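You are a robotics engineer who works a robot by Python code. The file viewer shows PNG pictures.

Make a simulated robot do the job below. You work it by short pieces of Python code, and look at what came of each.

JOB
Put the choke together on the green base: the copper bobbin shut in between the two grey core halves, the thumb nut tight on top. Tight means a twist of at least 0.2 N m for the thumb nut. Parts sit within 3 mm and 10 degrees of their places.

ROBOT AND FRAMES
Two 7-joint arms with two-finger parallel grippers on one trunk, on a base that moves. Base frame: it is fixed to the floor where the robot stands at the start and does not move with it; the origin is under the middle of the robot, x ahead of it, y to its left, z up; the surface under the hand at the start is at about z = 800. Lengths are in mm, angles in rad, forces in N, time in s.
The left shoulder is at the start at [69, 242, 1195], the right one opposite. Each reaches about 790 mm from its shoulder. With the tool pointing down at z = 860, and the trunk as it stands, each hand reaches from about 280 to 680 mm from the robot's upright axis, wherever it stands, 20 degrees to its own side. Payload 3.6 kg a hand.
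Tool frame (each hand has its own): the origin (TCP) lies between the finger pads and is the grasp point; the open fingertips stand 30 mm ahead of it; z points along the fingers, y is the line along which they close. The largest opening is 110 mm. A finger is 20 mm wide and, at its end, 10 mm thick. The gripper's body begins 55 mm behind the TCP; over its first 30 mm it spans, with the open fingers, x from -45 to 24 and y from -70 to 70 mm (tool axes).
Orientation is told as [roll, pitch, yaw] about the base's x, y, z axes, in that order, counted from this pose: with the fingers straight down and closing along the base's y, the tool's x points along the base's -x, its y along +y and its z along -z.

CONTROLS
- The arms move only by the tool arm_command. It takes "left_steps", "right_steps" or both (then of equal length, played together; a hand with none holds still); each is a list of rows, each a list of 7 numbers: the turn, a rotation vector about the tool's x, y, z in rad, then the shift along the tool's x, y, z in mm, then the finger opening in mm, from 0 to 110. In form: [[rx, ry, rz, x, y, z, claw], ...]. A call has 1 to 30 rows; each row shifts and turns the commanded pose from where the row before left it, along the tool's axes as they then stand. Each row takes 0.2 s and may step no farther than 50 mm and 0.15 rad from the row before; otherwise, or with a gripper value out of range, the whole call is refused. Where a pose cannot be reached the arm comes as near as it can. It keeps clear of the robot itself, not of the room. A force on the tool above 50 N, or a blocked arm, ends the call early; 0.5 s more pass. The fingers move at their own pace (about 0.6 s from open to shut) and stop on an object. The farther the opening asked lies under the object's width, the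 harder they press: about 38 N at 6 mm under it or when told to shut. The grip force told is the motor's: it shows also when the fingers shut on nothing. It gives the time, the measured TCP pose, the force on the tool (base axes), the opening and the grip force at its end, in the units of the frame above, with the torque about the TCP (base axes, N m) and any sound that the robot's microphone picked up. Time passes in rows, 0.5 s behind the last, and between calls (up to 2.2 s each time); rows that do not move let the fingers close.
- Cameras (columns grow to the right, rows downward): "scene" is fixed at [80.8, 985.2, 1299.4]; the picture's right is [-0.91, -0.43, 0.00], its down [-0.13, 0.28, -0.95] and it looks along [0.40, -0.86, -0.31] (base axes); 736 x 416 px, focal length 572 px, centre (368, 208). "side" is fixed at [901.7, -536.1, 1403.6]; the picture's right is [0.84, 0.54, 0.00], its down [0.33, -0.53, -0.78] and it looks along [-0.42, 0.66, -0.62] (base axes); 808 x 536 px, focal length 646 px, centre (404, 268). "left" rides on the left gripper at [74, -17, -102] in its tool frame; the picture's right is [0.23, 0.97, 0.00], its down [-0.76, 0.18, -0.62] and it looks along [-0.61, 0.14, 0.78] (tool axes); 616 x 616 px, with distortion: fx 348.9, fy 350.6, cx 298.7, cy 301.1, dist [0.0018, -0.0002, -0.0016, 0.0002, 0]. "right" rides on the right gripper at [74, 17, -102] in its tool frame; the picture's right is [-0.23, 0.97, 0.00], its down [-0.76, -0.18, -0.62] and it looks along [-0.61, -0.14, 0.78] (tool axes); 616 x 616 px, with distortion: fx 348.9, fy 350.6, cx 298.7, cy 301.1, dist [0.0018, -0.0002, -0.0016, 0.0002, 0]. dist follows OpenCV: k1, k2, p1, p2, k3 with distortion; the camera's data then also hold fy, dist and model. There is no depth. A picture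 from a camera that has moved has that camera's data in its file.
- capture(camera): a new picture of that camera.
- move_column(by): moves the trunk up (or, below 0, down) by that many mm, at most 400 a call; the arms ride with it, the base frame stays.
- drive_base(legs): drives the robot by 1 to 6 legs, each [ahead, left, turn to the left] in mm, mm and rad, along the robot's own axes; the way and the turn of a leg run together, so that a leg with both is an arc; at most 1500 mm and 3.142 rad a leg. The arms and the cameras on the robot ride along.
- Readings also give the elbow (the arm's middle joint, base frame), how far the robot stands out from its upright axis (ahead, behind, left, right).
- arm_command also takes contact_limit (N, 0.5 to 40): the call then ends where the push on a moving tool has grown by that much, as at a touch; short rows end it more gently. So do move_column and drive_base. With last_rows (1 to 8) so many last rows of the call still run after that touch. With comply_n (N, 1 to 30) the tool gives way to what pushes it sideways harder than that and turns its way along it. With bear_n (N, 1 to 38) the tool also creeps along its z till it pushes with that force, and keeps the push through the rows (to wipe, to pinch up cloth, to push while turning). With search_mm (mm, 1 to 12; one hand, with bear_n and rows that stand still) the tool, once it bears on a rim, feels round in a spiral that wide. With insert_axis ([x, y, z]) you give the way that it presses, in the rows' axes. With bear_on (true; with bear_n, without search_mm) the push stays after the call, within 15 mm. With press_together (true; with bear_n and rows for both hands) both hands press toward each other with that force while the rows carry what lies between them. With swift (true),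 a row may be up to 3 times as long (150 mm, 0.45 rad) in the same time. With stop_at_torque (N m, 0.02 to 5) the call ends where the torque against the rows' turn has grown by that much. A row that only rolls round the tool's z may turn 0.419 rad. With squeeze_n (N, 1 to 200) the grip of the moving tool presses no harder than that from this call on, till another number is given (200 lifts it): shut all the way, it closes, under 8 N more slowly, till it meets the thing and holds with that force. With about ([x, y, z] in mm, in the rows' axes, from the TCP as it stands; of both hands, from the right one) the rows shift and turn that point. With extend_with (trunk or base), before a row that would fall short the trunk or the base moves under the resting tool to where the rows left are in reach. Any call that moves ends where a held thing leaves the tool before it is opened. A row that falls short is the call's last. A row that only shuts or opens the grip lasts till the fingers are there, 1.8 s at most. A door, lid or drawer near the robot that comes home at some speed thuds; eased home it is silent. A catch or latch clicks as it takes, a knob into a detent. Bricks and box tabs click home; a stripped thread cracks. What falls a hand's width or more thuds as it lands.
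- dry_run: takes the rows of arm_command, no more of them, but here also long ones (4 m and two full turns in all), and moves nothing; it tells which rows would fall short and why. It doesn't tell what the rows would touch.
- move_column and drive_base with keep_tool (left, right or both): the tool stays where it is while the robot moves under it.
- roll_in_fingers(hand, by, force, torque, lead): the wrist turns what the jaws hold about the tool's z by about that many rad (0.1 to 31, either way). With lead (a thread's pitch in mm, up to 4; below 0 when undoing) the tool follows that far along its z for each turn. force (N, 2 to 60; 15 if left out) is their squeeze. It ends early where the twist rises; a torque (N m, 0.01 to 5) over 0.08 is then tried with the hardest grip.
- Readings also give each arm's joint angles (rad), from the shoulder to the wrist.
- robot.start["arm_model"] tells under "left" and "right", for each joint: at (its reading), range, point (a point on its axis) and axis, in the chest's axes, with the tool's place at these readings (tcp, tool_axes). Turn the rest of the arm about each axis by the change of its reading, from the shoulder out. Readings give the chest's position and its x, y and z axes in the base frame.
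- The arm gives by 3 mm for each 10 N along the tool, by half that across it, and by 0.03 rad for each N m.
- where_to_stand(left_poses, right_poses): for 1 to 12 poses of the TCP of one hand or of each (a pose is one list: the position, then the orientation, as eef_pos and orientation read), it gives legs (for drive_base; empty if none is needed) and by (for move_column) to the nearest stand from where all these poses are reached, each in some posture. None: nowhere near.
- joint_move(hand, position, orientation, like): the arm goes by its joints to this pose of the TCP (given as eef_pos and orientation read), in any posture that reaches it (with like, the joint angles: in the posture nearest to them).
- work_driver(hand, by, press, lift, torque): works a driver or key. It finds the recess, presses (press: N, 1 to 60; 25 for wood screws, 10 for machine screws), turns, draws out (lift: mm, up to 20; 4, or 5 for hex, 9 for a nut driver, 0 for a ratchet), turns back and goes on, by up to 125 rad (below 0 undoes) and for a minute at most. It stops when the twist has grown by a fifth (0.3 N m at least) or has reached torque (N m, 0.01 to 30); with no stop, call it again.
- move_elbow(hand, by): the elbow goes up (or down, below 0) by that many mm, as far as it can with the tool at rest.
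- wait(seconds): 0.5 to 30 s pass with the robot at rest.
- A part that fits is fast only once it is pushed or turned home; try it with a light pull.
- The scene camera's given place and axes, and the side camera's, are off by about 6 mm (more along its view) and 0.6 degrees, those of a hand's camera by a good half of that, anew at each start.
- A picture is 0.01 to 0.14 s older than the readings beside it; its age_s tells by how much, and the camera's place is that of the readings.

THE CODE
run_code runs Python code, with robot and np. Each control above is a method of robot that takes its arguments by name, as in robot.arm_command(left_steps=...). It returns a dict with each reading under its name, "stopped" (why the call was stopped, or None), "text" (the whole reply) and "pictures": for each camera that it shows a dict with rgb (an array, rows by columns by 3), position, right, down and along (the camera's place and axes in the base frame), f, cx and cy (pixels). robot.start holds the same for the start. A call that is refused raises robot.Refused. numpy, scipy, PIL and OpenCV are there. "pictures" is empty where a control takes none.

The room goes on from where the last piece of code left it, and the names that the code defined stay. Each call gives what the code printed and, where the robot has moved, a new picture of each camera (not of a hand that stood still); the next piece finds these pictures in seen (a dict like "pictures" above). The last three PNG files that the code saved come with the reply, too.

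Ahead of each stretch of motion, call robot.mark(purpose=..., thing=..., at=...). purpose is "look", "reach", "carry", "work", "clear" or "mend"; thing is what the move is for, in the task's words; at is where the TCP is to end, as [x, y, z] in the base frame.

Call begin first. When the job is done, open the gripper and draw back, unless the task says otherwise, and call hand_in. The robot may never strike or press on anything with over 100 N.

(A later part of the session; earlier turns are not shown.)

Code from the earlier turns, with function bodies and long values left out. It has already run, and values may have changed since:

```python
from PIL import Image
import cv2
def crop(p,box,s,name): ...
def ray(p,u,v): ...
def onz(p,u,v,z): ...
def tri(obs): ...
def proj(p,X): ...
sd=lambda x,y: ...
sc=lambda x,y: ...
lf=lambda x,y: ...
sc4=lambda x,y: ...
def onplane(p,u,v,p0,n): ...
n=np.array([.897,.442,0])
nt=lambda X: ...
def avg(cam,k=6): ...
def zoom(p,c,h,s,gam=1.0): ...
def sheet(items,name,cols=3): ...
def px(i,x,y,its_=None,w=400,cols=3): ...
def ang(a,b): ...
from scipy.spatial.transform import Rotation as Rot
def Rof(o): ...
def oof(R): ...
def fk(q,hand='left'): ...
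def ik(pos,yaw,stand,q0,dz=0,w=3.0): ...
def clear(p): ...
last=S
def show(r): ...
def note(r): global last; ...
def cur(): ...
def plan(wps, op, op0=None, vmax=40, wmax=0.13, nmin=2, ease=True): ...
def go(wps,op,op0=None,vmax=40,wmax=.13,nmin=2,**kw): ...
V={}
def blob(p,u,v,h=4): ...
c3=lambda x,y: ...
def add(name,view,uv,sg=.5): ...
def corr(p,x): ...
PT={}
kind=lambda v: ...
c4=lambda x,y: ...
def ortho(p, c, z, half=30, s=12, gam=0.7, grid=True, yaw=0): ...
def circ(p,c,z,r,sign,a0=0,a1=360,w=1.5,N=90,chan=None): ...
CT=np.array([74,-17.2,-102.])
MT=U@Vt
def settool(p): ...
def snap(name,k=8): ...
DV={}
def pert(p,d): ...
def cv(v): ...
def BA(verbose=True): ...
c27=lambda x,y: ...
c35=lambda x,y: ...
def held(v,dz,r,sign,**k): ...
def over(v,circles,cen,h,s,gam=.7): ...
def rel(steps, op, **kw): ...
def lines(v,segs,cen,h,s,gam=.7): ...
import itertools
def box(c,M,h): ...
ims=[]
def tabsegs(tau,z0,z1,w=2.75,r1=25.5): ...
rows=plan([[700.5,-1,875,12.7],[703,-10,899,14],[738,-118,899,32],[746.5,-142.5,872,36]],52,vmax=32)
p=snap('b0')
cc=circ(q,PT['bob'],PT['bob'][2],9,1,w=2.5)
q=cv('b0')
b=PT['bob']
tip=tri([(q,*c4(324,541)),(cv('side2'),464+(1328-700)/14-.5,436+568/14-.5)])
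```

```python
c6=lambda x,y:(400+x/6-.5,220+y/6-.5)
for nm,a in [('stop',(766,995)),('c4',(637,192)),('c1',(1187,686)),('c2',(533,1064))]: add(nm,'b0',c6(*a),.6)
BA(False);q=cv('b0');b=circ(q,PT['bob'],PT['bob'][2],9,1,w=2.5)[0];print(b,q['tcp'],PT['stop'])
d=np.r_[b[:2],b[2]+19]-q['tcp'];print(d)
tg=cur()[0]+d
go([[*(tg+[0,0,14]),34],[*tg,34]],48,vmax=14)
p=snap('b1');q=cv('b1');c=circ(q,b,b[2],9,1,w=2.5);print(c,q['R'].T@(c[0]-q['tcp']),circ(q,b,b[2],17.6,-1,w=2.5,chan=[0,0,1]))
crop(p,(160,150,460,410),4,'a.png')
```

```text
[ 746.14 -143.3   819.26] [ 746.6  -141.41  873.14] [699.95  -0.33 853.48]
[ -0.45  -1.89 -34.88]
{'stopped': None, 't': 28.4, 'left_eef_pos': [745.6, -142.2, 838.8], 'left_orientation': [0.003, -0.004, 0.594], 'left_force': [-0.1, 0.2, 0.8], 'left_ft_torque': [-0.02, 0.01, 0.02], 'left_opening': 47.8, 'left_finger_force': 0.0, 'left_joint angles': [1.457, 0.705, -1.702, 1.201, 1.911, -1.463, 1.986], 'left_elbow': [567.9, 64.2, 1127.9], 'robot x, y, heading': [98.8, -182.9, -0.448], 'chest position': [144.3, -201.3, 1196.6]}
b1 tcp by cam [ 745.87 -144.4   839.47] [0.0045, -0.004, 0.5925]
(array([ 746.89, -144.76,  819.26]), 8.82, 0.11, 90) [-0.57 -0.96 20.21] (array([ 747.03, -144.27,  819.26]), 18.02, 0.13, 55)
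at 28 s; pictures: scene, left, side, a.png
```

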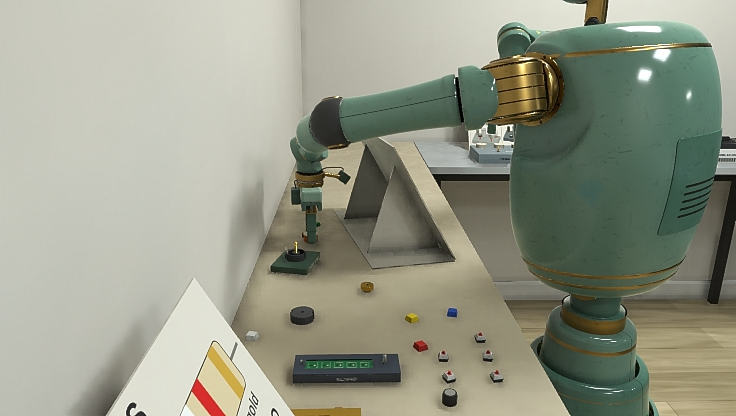

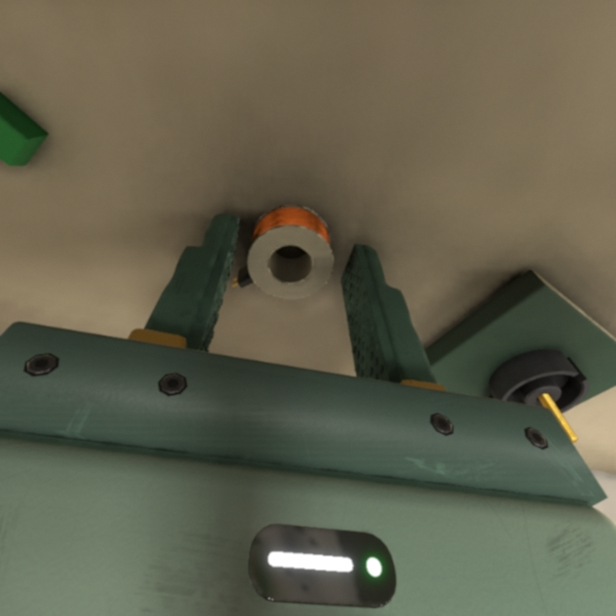

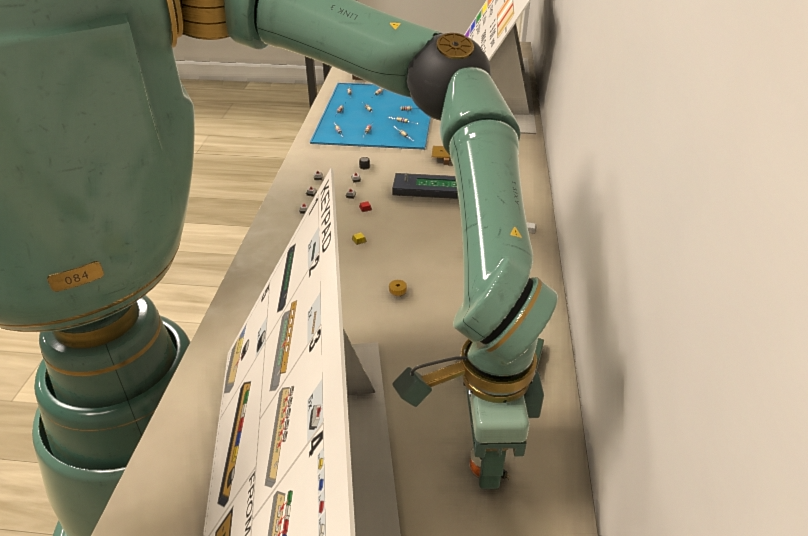

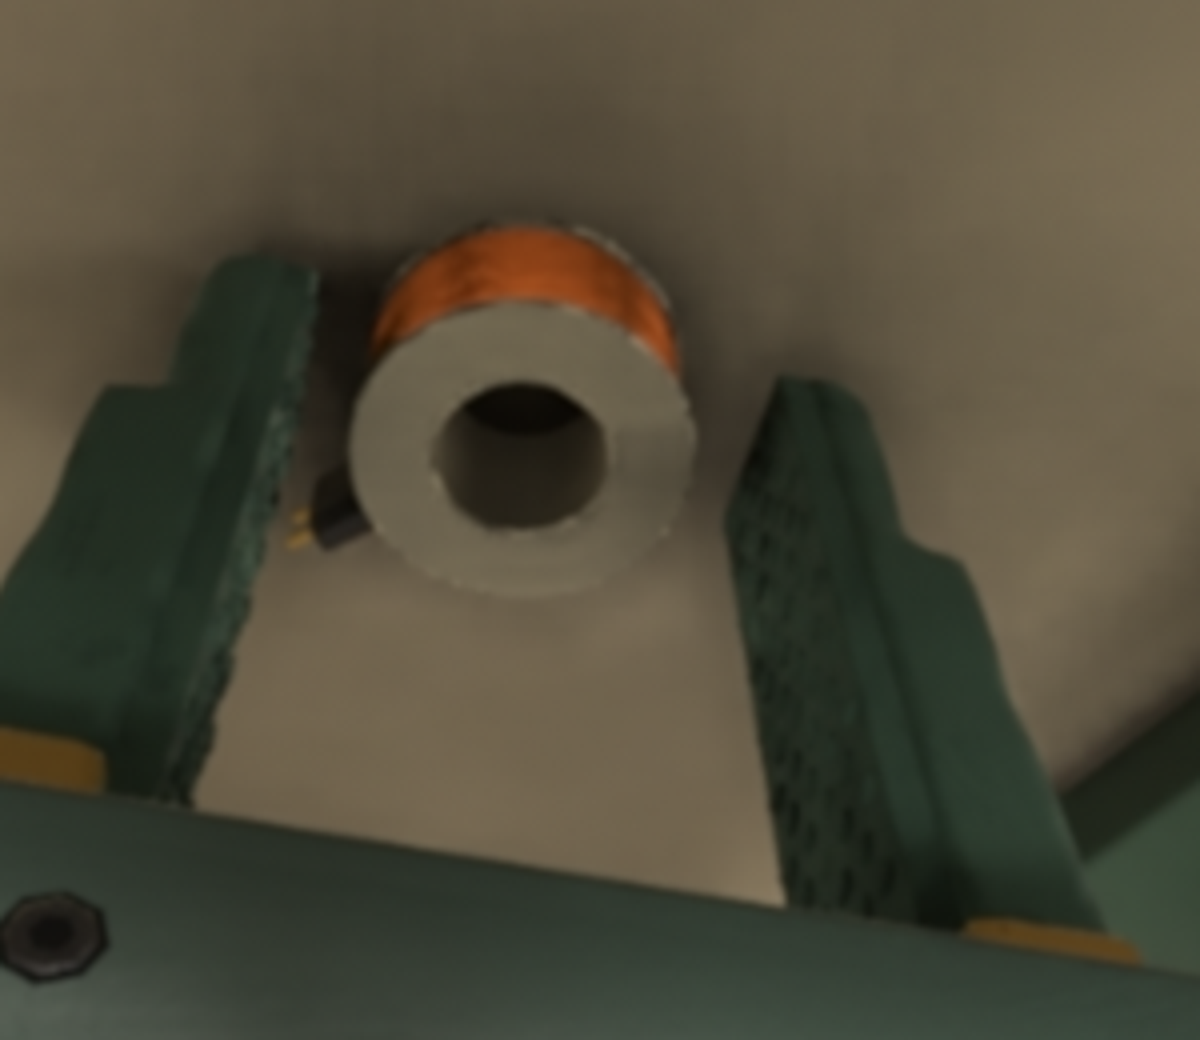

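```python
note(robot.arm_command(left_steps=[[0,0,0,-.3,-.7,1.0,42],[0,0,0,0,0,0,0],[0,0,0,0,0,0,0]]))
p=snap('b2');q=cv('b2');c=circ(q,b,b[2],9,1,w=2.5);print(c,q['R'].T@(c[0]-q['tcp']))
if 32<last['left_opening']<36.5:
    robot.mark(purpose='carry',thing='copper bobbin',at=[700,-.3,858])
    p0=cur()[0]
    rows=plan([[p0[0],p0[1],850,34],[738,-122,885,10],[712,-50,903,-50],[700,-.3,902,-113]],0,vmax=16,wmax=.135)
    print(len(rows))
    note(robot.arm_command(left_steps=rows))
    p=snap('b3');V['side3']=avg('side');V['scene3']=avg('scene')
    crop(p,(120,0,480,330),3.5,'a.png')
    sheet([zoom(V['b2'],(292,260),80,4,.7)[0],zoom(V['b3'],(292,260),80,4,.7)[0],zoom(V['side3'],(507,335),40,8,.7)[0],zoom(V['scene3'],(296,240),32,10,.7)[0]],'c.png',2)
```

```text
{'stopped': None, 't': 29.7, 'left_eef_pos': [746.2, -144.4, 837.7], 'left_orientation': [0.006, -0.002, 0.592], 'left_force': [-0.2, 1.2, 1.1], 'left_mean force': [-0.02, 0.2, 1.17], 'left_ft_torque': [-0.02, 0.02, 0.02], 'left_opening': 33.9, 'left_finger_force': 37.5, 'left_joint angles': [1.456, 0.698, -1.7, 1.189, 1.913, -1.463, 1.979], 'left_elbow': [568.3, 62.4, 1126.1], 'robot x, y, heading': [98.8, -182.9, -0.448], 'chest position': [144.2, -201.3, 1196.6]}
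b2 tcp by cam [ 745.55 -143.71  838.76] [0.0061, -0.0021, 0.5918]
(array([ 745.41, -143.77,  819.26]), 8.91, 0.1, 88) [ 0.18 -0.09 19.5 ]
25
{'stopped': None, 't': 35.0, 'left_eef_pos': [698.7, 1.6, 900.4], 'left_orientation': [-0.001, -0.008, -1.973], 'left_force': [-0.1, -0.9, 0.1], 'left_ft_torque': [-0.02, -0.01, -0.01], 'left_opening': 33.9, 'left_finger_force': 38.1, 'left_joint angles': [1.377, 1.218, -1.475, 1.676, 1.927, -1.632, -0.571], 'left_elbow': [503.6, 207.7, 1154.9], 'robot x, y, heading': [98.8, -182.9, -0.448], 'chest position': [144.4, -201.2, 1196.4]}
b3 tcp by cam [700.39   0.61 901.12] [-0.0002, -0.0083, -1.9733]
at 35 s; pictures: scene, left, side, a.png, c.png
```

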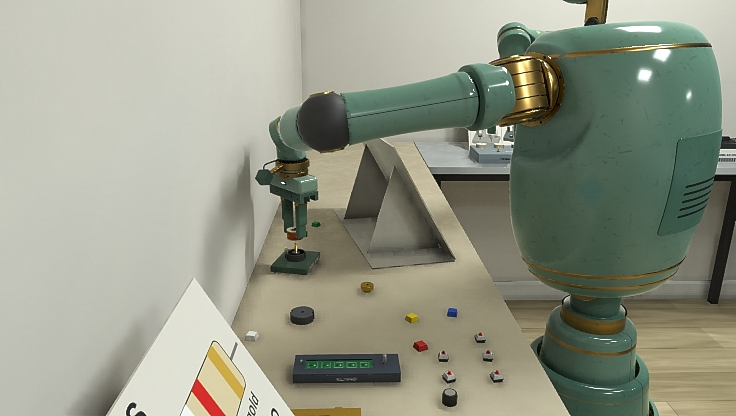

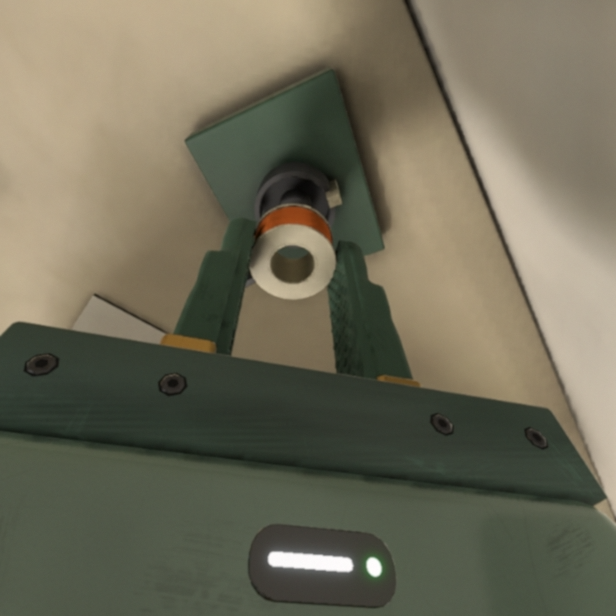

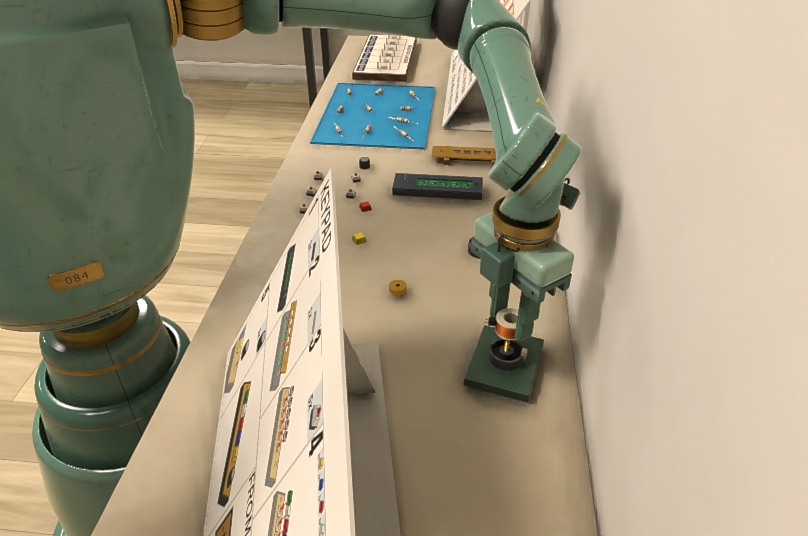

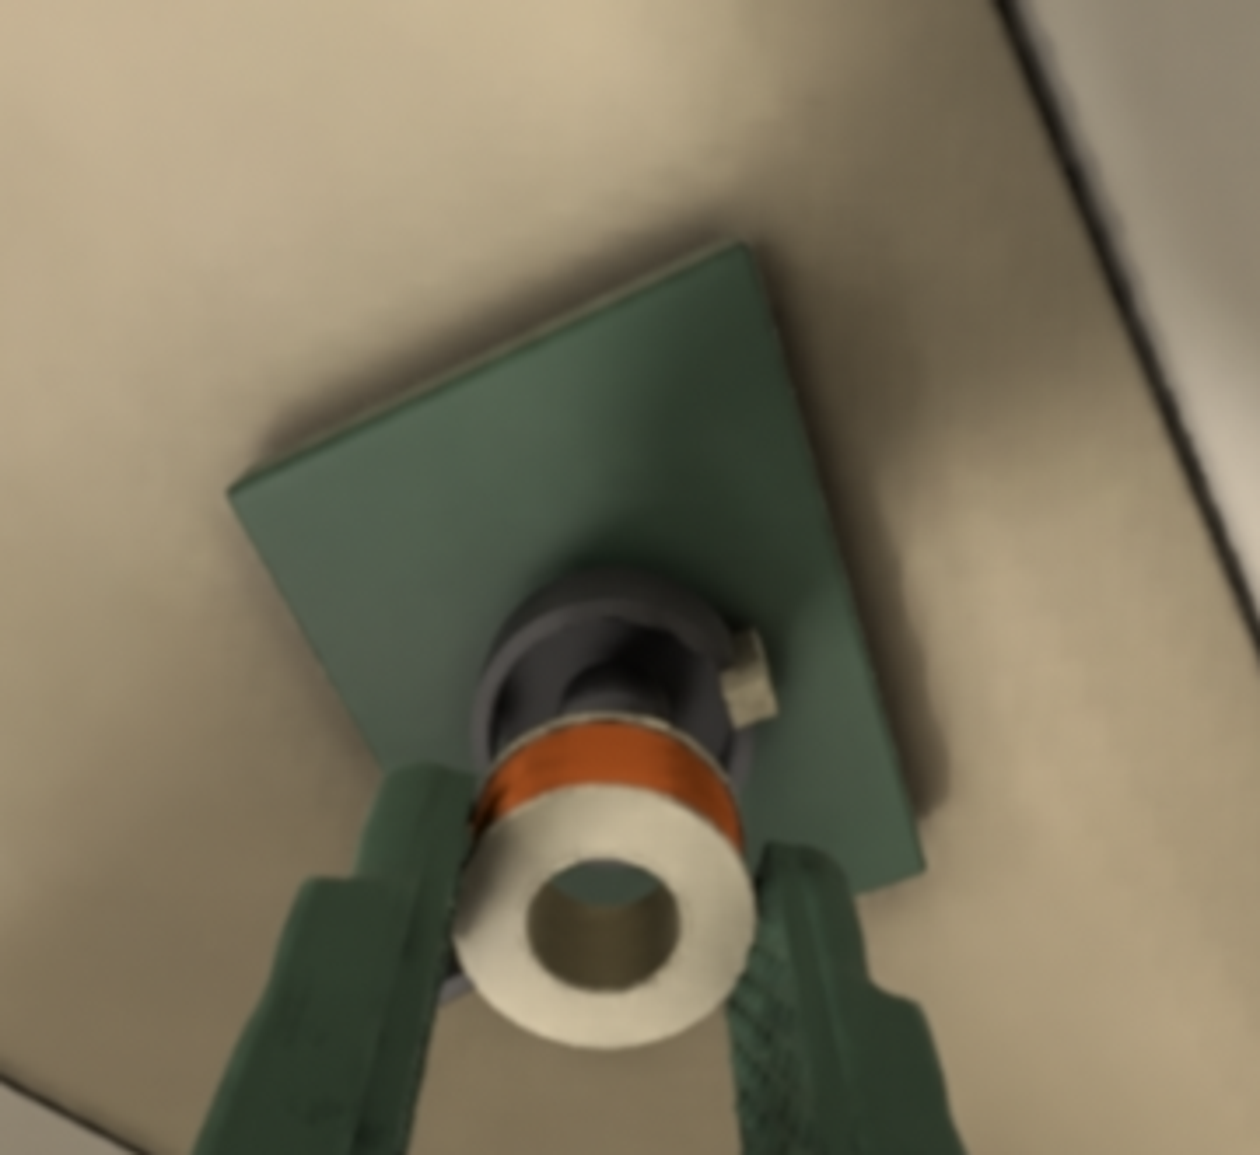

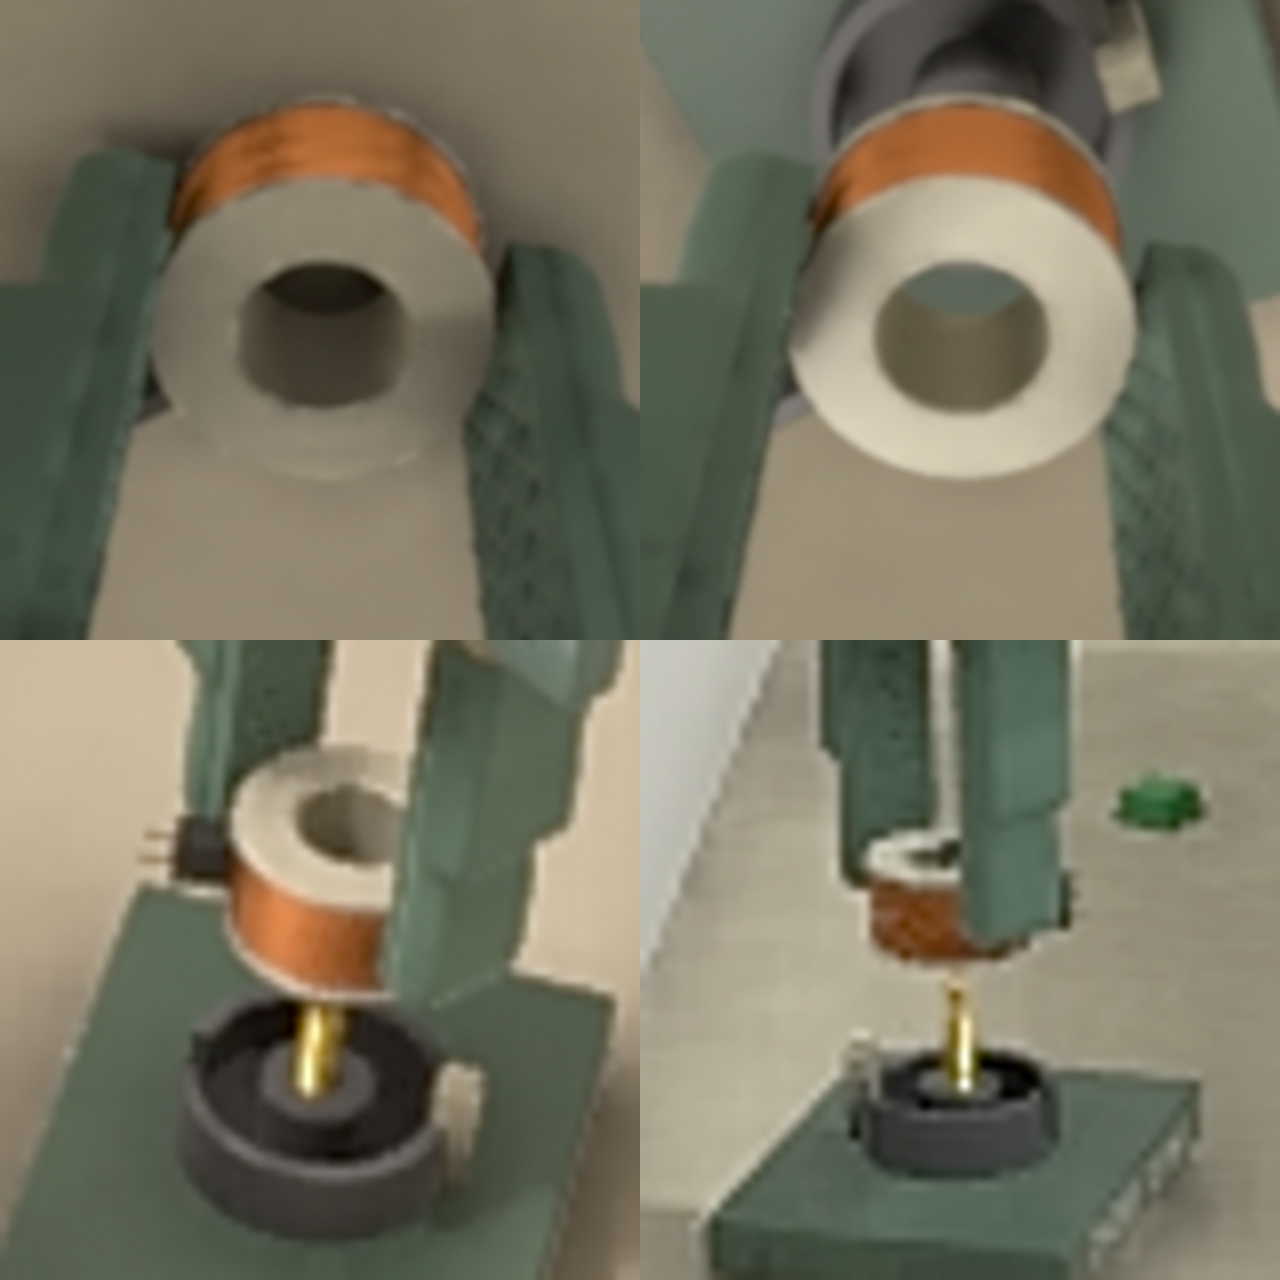

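```python
for nm,a in [('c1',(227,492)),('c2',(743,243)),('c3',(926,869))]: add(nm,'b3',c35(*a),.5)
add('plate','b3',(95,295),1.)
BA();q=cv('b3')
print('wall',[nt(onz(q,*c35(x,y),799.5)).round(1) for x,y in [(992,0),(1250,640)]])
def camreach(q,dyaw=0):
    R=Rot.from_euler('z',np.radians(dyaw)).as_matrix()@q['R'];M=R@MT;c=q['tcp']+R@CT-12*M[:,2]
    return max(max(a@n,b@n) for a,b in box(c,M,np.array([12,12,12])))
print('cam',camreach(q),camreach(q,-7.5))
h=held('b3',19.5,9,1);print(h,held('b3',19.5,17.6,-1,chan=[0,0,1]));c=h[0][0]
zr=PT['sbot'][2]+14.2
print('rim',circ(q,PT['stop'],zr,18.4,1,a0=30,a1=170),circ(cv('b0'),PT['stop'],zr,18.4,1),circ(cv('b0'),PT['stop'],zr,8.6,-1),circ(cv('side3'),PT['stop'],zr,8.6,-1))
print('offset',PT['stop']-c,oof(q['R']).round(4).tolist())
rim=np.r_[PT['stop'][:2],zr]
cs=[(c,17.6),(c-[0,0,20],17.6),(c,9),(rim,18.4),(rim,21),(rim,8.5)]
b=c
sheet([over('side3',cs,(507,340),40,8),over('b3',cs,(295,225),80,4),lines('side3',tabsegs(-160,c[2]-14,c[2]-5.5,2.3,26),(497,325),20,16),ortho(cv('b0'),rim,zr,32,10,yaw=12.5)],'c.png',2)
```

```text
left [ 1.98 -0.88 -0.55] [ 0.16  0.28 -0.37]
side [-4.97  0.69 -0.79] [ 0.09 -0.3   0.01]
scene [3.17 1.08 1.08] [ 0.11  0.54 -0.22]
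left sig [0.37 0.43 0.62] [0.12 0.1  0.11]
bob [ 746.44 -143.    818.65] [0.56 0.6  1.3 ]
c1 [650.93  39.58 814.51] [0.3  0.3  0.71]
c2 [727.4   56.77 814.46] [0.37 0.36 0.72]
c3 [749.2  -39.63 814.5 ] [0.46 0.47 0.72]
c4 [672.45 -57.   814.48] [0.34 0.35 0.71]
ktop [721.47   5.08 838.36] [0.61 0.41 0.91]
low [607.27 108.26 813.4 ] [0.37 0.42 0.92]
nut [507.97  48.88 812.77] [0.51 0.54 0.98]
plate [542.7  -52.13 801.37] [0.71 0.7  1.1 ]
sbot [700.14  -0.1  814.5 ] [0.34 0.32 0.71]
stop [700.13  -0.11 853.14] [0.34 0.32 0.71]
up [563.15 202.34 813.63] [0.48 0.58 0.89]
 dv b0 [0.3  0.14 0.03] [-0.    0.29 -0.64]
 dv b3 [-0.06 -0.12  0.01] [-0.16 -0.07 -1.39]
 dv g0 [0.21 0.2  0.16] [ 0.05 -0.06  0.  ]
 dv h1 [-0.   -0.12  0.06] [-0.99 -0.32  0.65]
 dv h2 [ 1.06 -0.35  0.64] [-0.27 -0.51 -0.03]
 dv s0 [-1.1   0.43  0.03] [0.43 0.68 0.68]
 dv s1 [ 0.36 -0.97 -0.17] [-0.9  -0.28  0.82]
 dv s2 [-0.86  0.3  -0.95] [ 0.07 -0.16  0.22]
 dv start [ 0.02  0.24 -0.08] [1.03 0.13 0.5 ]
big []
wall [array([ 716.6, -269.2,  799.5]), array([ 716.8, -368.6,  799.5])]
cam 698.1712328578192 707.2811078768573
((array([700.12,   0.22, 881.62]), 9.14, 0.12, 90), array([-0.16, -0.09, 19.5 ])) ((array([700.06,   0.53, 881.62]), 17.95, 0.12, 80), array([ 0.1 , -0.27, 19.5 ]))
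rim (array([700.01,  -0.38, 828.7 ]), 18.13, 0.08, 77) (array([700.41,   0.7 , 828.7 ]), 17.98, 0.15, 80) (array([700.56,   0.53, 828.7 ]), 8.95, 0.08, 84) (array([700.28,   0.31, 828.7 ]), 8.76, 0.24, 85)
offset [  0.01  -0.33 -28.48] [-0.0001, -0.0084, -1.9746]
at 35 s; pictures: c.png
```

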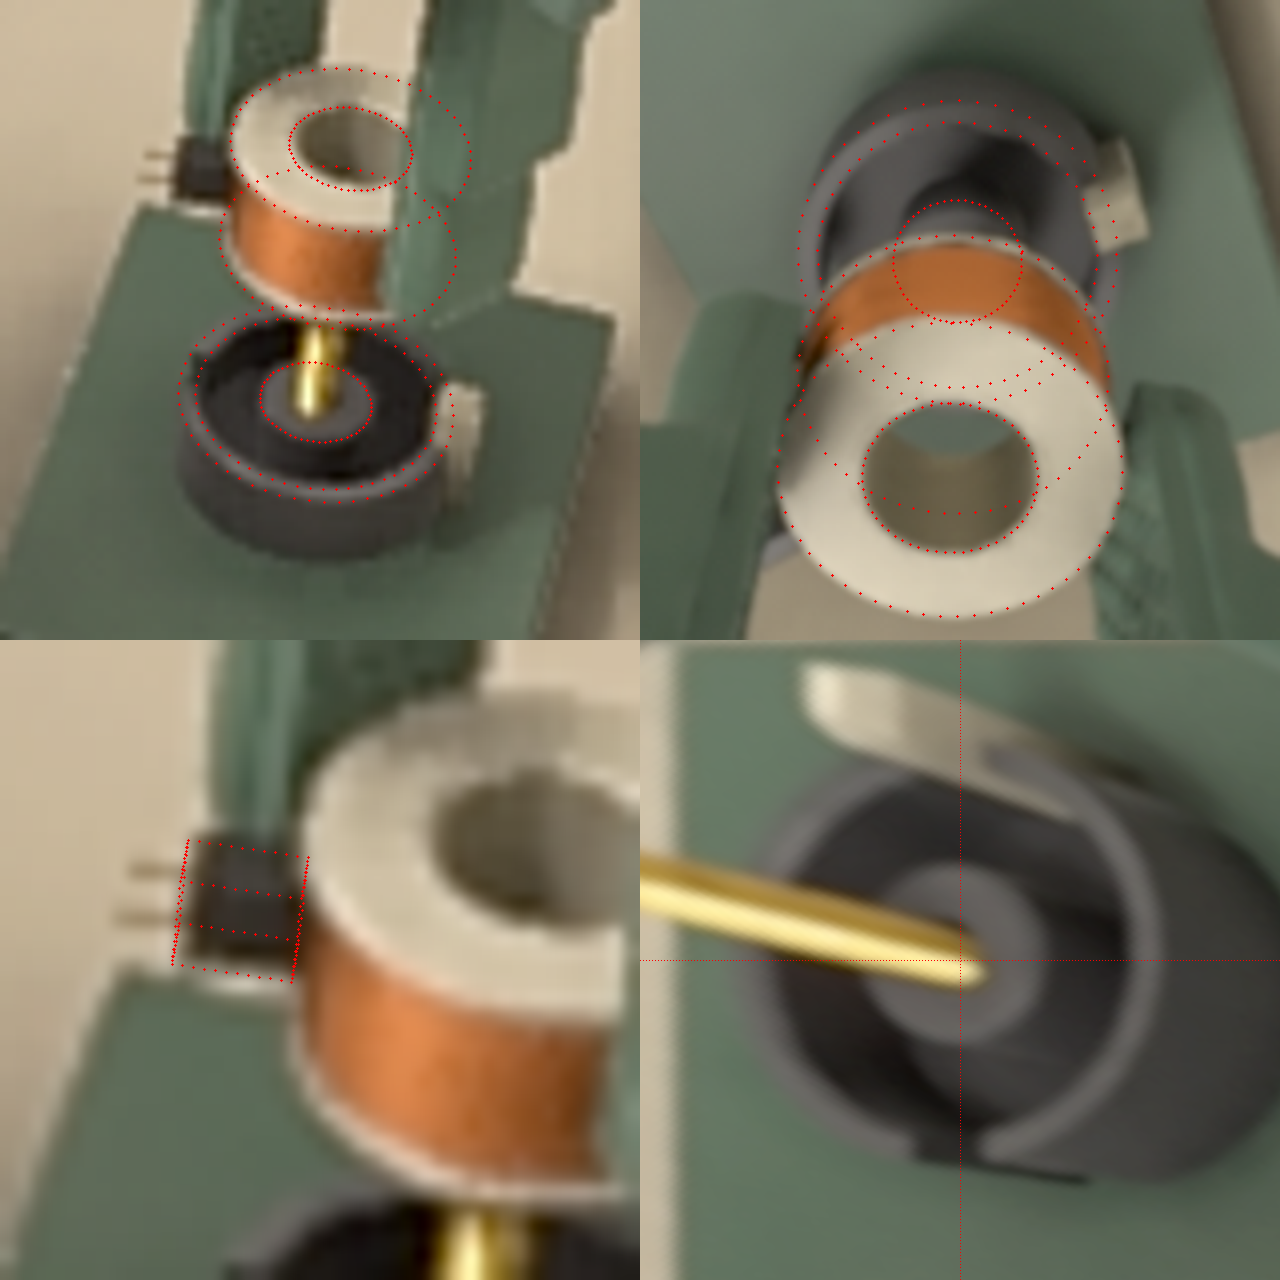

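```python
def rel(steps,op,tilt=None,**kw):
    R=cur()[1];rows=[]
    for i,s in enumerate(steps):
        w=np.array([0,0,np.radians(s[3]) if len(s)>3 else 0.])
        if i==0 and tilt is not None: w[:2]=tilt
        rows.append([*(R.T@w),*(R.T@np.array(s[:3],float)),op]);R=Rot.from_rotvec(w).as_matrix()@R
    return note(robot.arm_command(left_steps=rows,**kw))
r=rel([[.1,-.25,-3,-2],[0,0,-4.5,-3],[0,0,-4.5,-2]]+[[0,0,-4]]*4+[[0,0,-2]]*8,0,tilt=(-.005,.007),contact_limit=4)
p=snap('b4');V['side4']=avg('side');V['scene4']=avg('scene')
crop(p,(120,0,480,330),3.5,'a.png')
sheet([zoom(V['side4'],(507,345),40,8,.7)[0],zoom(V['scene4'],(296,250),32,10,.7)[0]],'c.png',2)
```

```text
{'stopped': "stopped in row 15 (left hand): the force on the tool changed by as much as was asked; the commanded pose now lies on the row's line, as far along as the tool got", 't': 38.6, 'left_eef_pos': [699.7, 0.3, 860.9], 'left_orientation': [-0.001, -0.005, -2.095], 'left_force': [-0.2, -0.4, -0.2], 'left_ft_torque': [0.04, 0.02, 0.0], 'left_opening': 33.9, 'left_finger_force': 37.4, 'left_joint angles': [1.286, 1.18, -1.473, 1.618, 1.848, -1.527, -0.749], 'left_elbow': [510.8, 201.3, 1137.6], 'robot x, y, heading': [98.8, -182.9, -0.448], 'chest position': [144.3, -201.3, 1196.4]}
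b4 tcp by cam [701.02   0.46 861.65] [-0.0004, -0.0088, -2.0943]
at 39 s; pictures: scene, left, side, a.png, c.png
```

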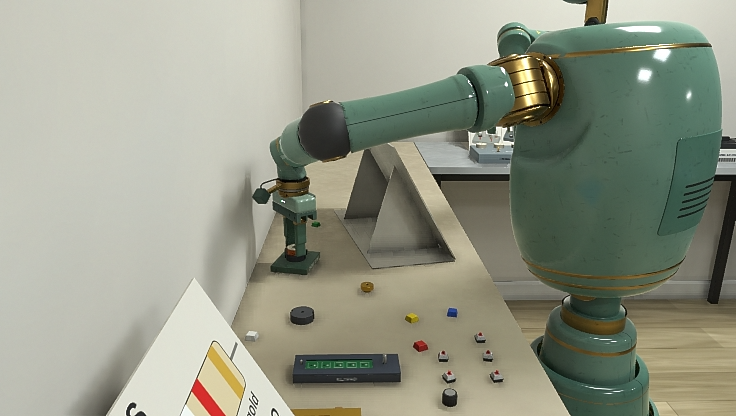

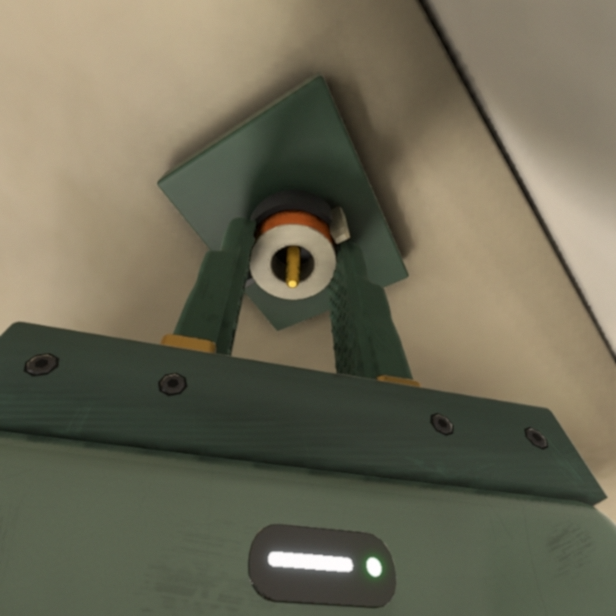

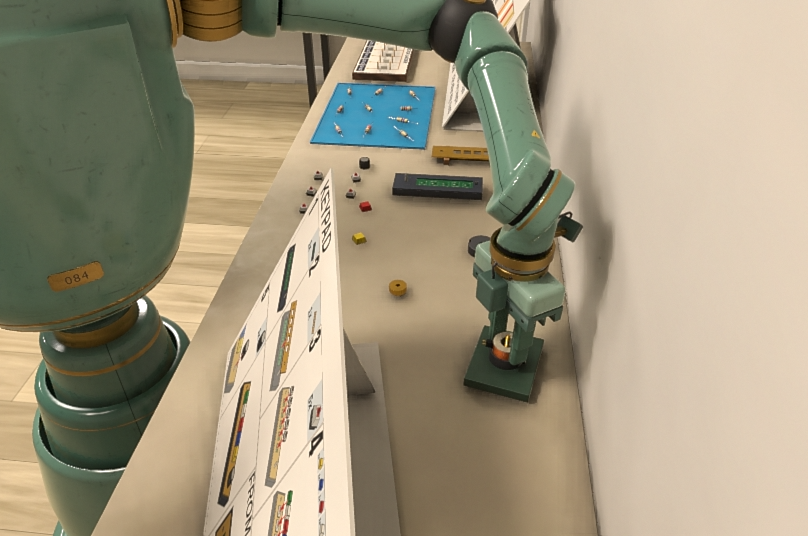

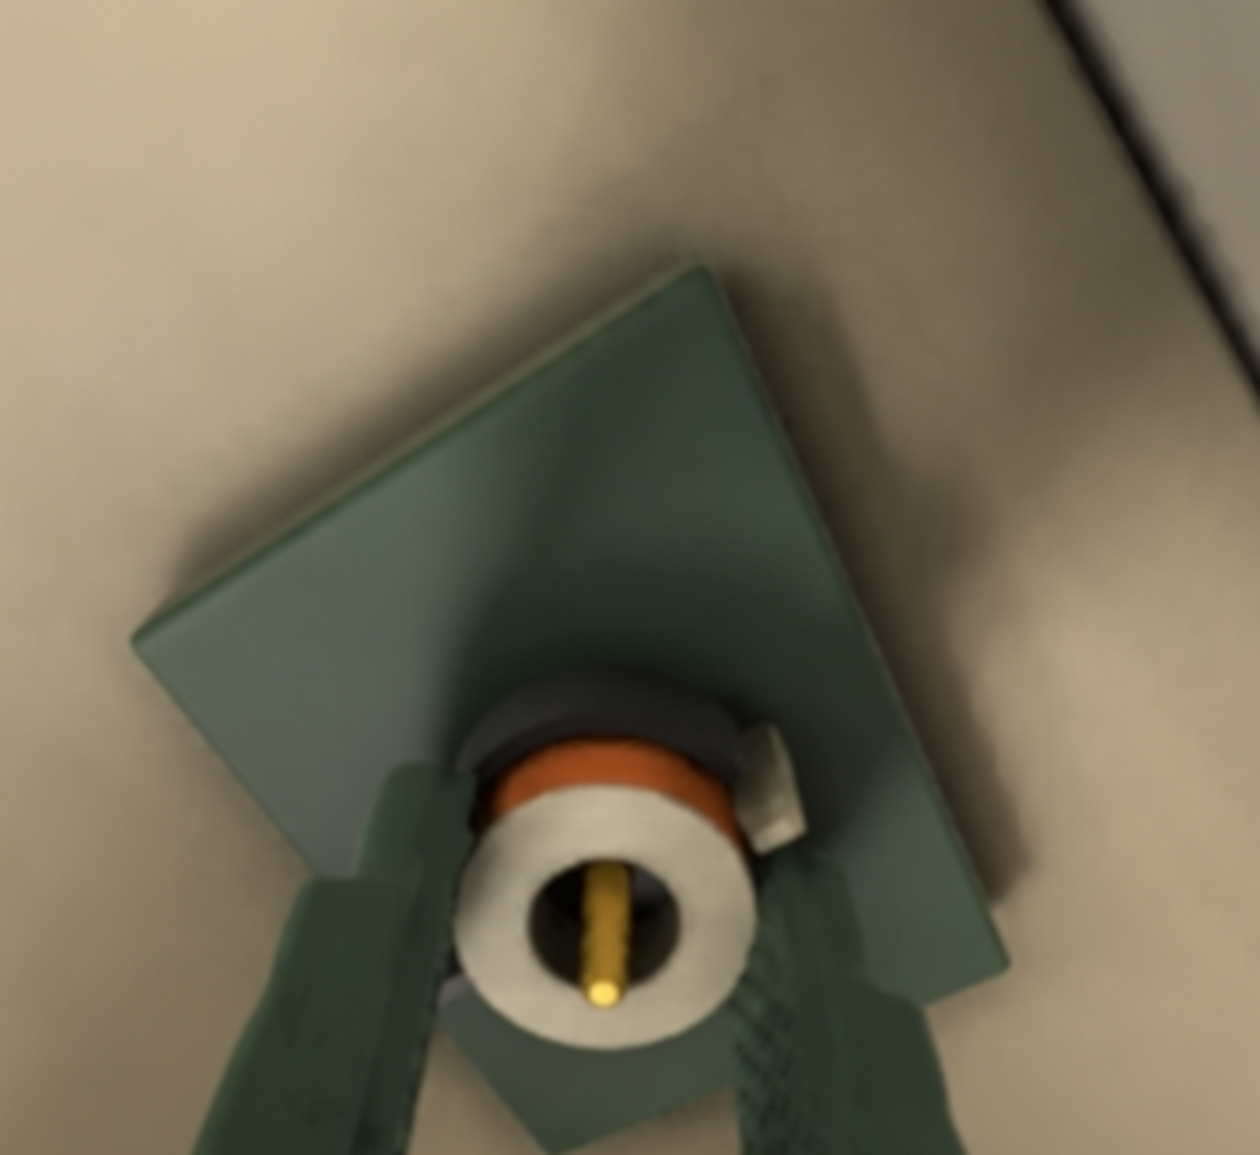

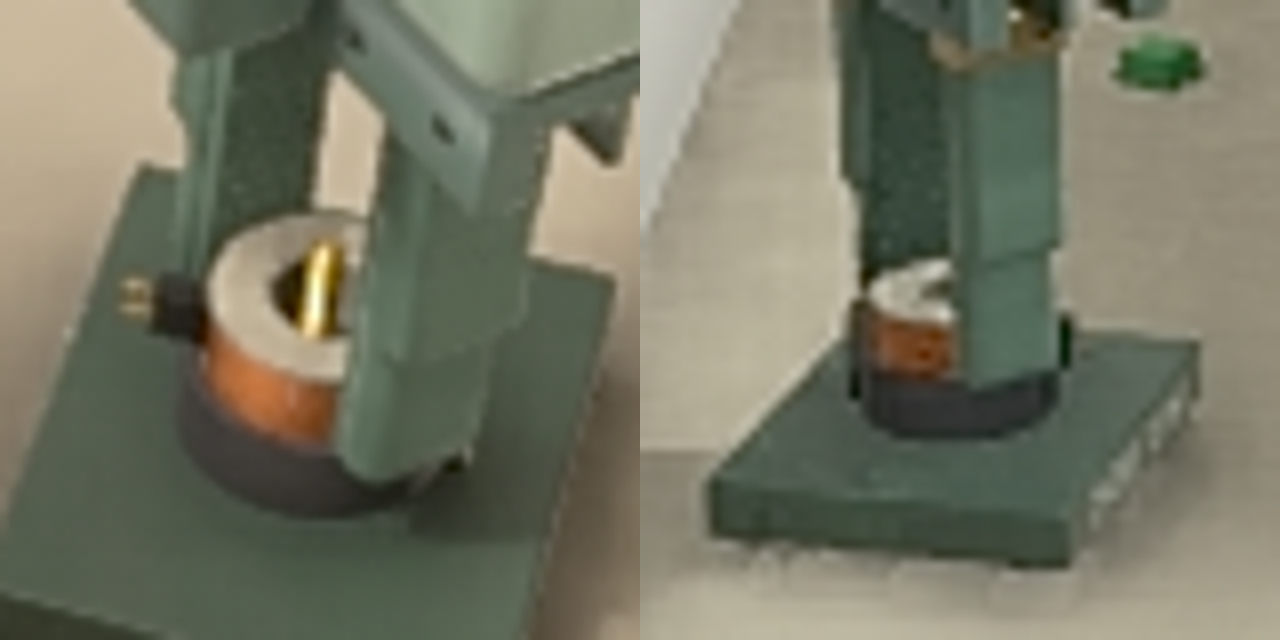

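```python
for nm,a in [('c1',(130,641)),('c2',(704,264)),('c3',(1011,966)),('c4',(553,1157)),('stop',(603,993))]: add(nm,'b4',c35(*a),.5)
BA(False);q=cv('b4');print(DV['b4'],PT['stop'],PT['sbot'])
h=held('b4',19.5,9,1);print(h);c=h[0][0];b=c
zr=PT['sbot'][2]+14.2;rim=np.r_[PT['stop'][:2],zr]
def slot(rim,a,w=3.75):
    M=Rot.from_euler('z',np.radians(a)).as_matrix()
    return [(rim+M@[18,s*w,0],rim+M@[20.7,s*w,0]) for s in(-1,1)]+[(rim+M@[20.7,s*w,0],rim+M@[20.7,s*w,-14]) for s in(-1,1)]
T=tabsegs(-167,c[2]-14,c[2]-5.5,2.3,26)
sheet([zoom(V['side4'],(492,345),16,15,.5)[0],lines('side4',T,(492,345),16,15,.5),lines('side3',slot(rim,192.5),(492,345),16,15,.5),lines('b4',T,(255,275),24,10,.5),lines('b0',slot(rim,192.5),(535,333),16,15,.5),lines('scene4',T,(304,252),12,20,.5)],'c.png')
```

```text
[-0.64 -0.03 -0.49 -0.    0.   -0.  ] [700.12  -0.26 853.49] [700.14  -0.25 814.58]
((array([700.13,   0.32, 841.66]), 9.07, 0.13, 90), array([-0.03, -0.15, 19.5 ]))
at 39 s; pictures: c.png
```

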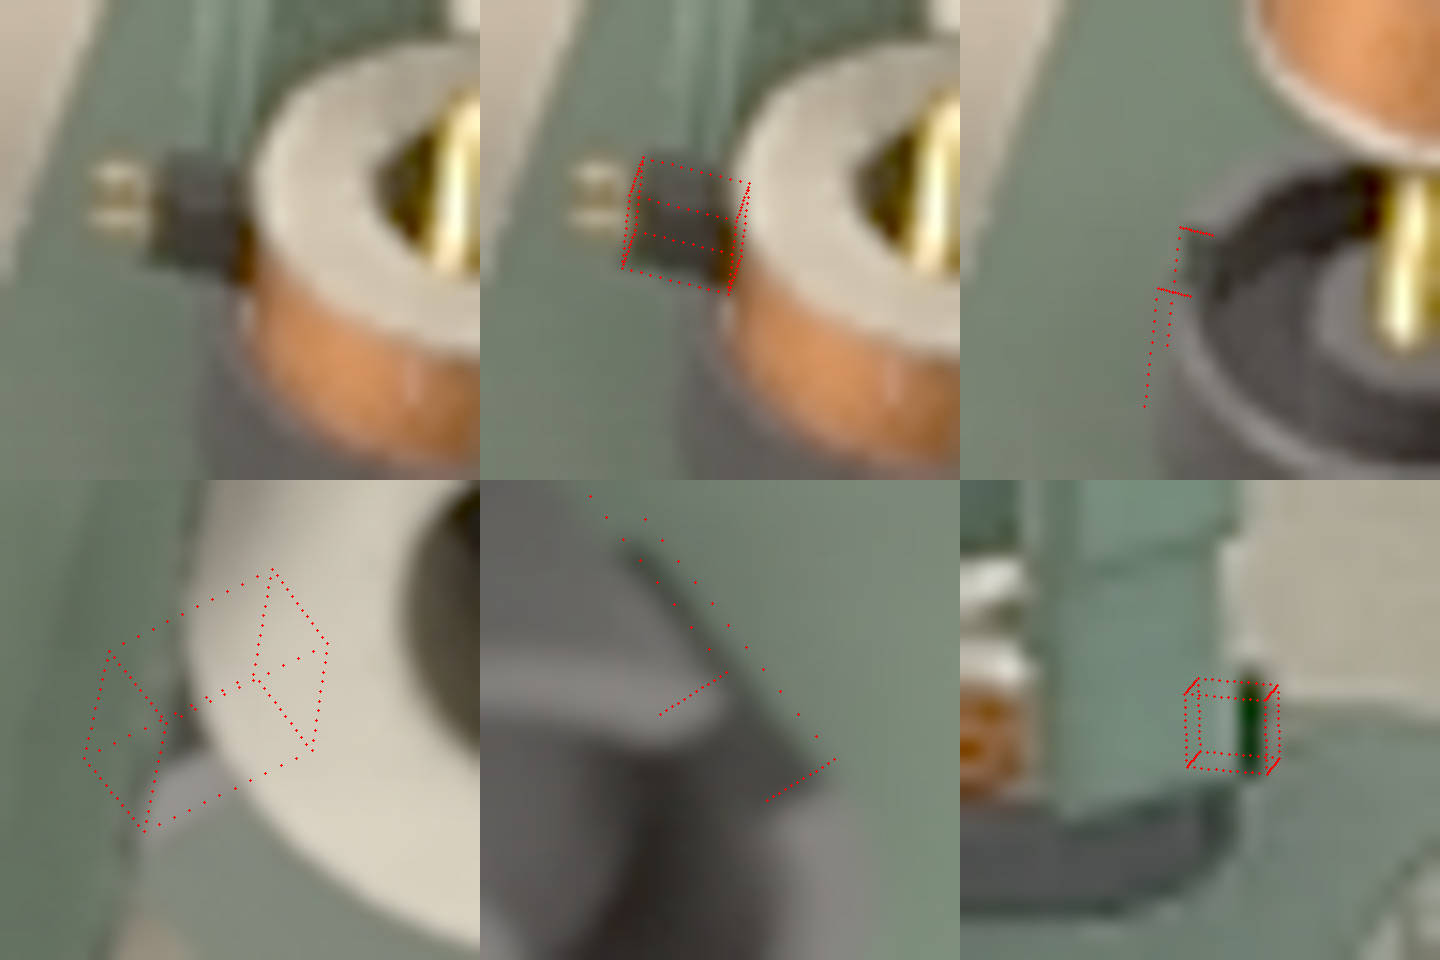

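```python
robot.mark(purpose='clear',thing='copper bobbin',at=[700,0,895])
note(robot.arm_command(left_steps=[[0,0,0,0,0,0,46]]))
p=snap('b5');V['side5']=avg('side');V['scene5']=avg('scene')
sheet([zoom(V['b4'],(292,250),80,3,.7)[0],zoom(V['side4'],(505,350),30,8,.7)[0],zoom(V['scene4'],(296,252),24,10,.7)[0],zoom(V['b5'],(292,250),80,3,.7)[0],zoom(V['side5'],(505,350),30,8,.7)[0],zoom(V['scene5'],(296,252),24,10,.7)[0]],'c.png')
```

```text
{'stopped': None, 't': 39.3, 'left_eef_pos': [699.2, 0.6, 860.9], 'left_orientation': [-0.002, -0.005, -2.095], 'left_force': [-0.2, 0.0, 0.3], 'left_mean force': [0.01, 0.02, 0.19], 'left_ft_torque': [0.0, 0.04, 0.01], 'left_opening': 45.8, 'left_finger_force': 0.1, 'left_joint angles': [1.285, 1.182, -1.473, 1.62, 1.848, -1.527, -0.747], 'left_elbow': [510.8, 201.3, 1137.6], 'robot x, y, heading': [98.9, -182.9, -0.448], 'chest position': [144.4, -201.2, 1196.5]}
b5 tcp by cam [700.53   0.81 861.63] [-0.0011, -0.0087, -2.0948]
at 39 s; pictures: scene, left, side, c.png
```

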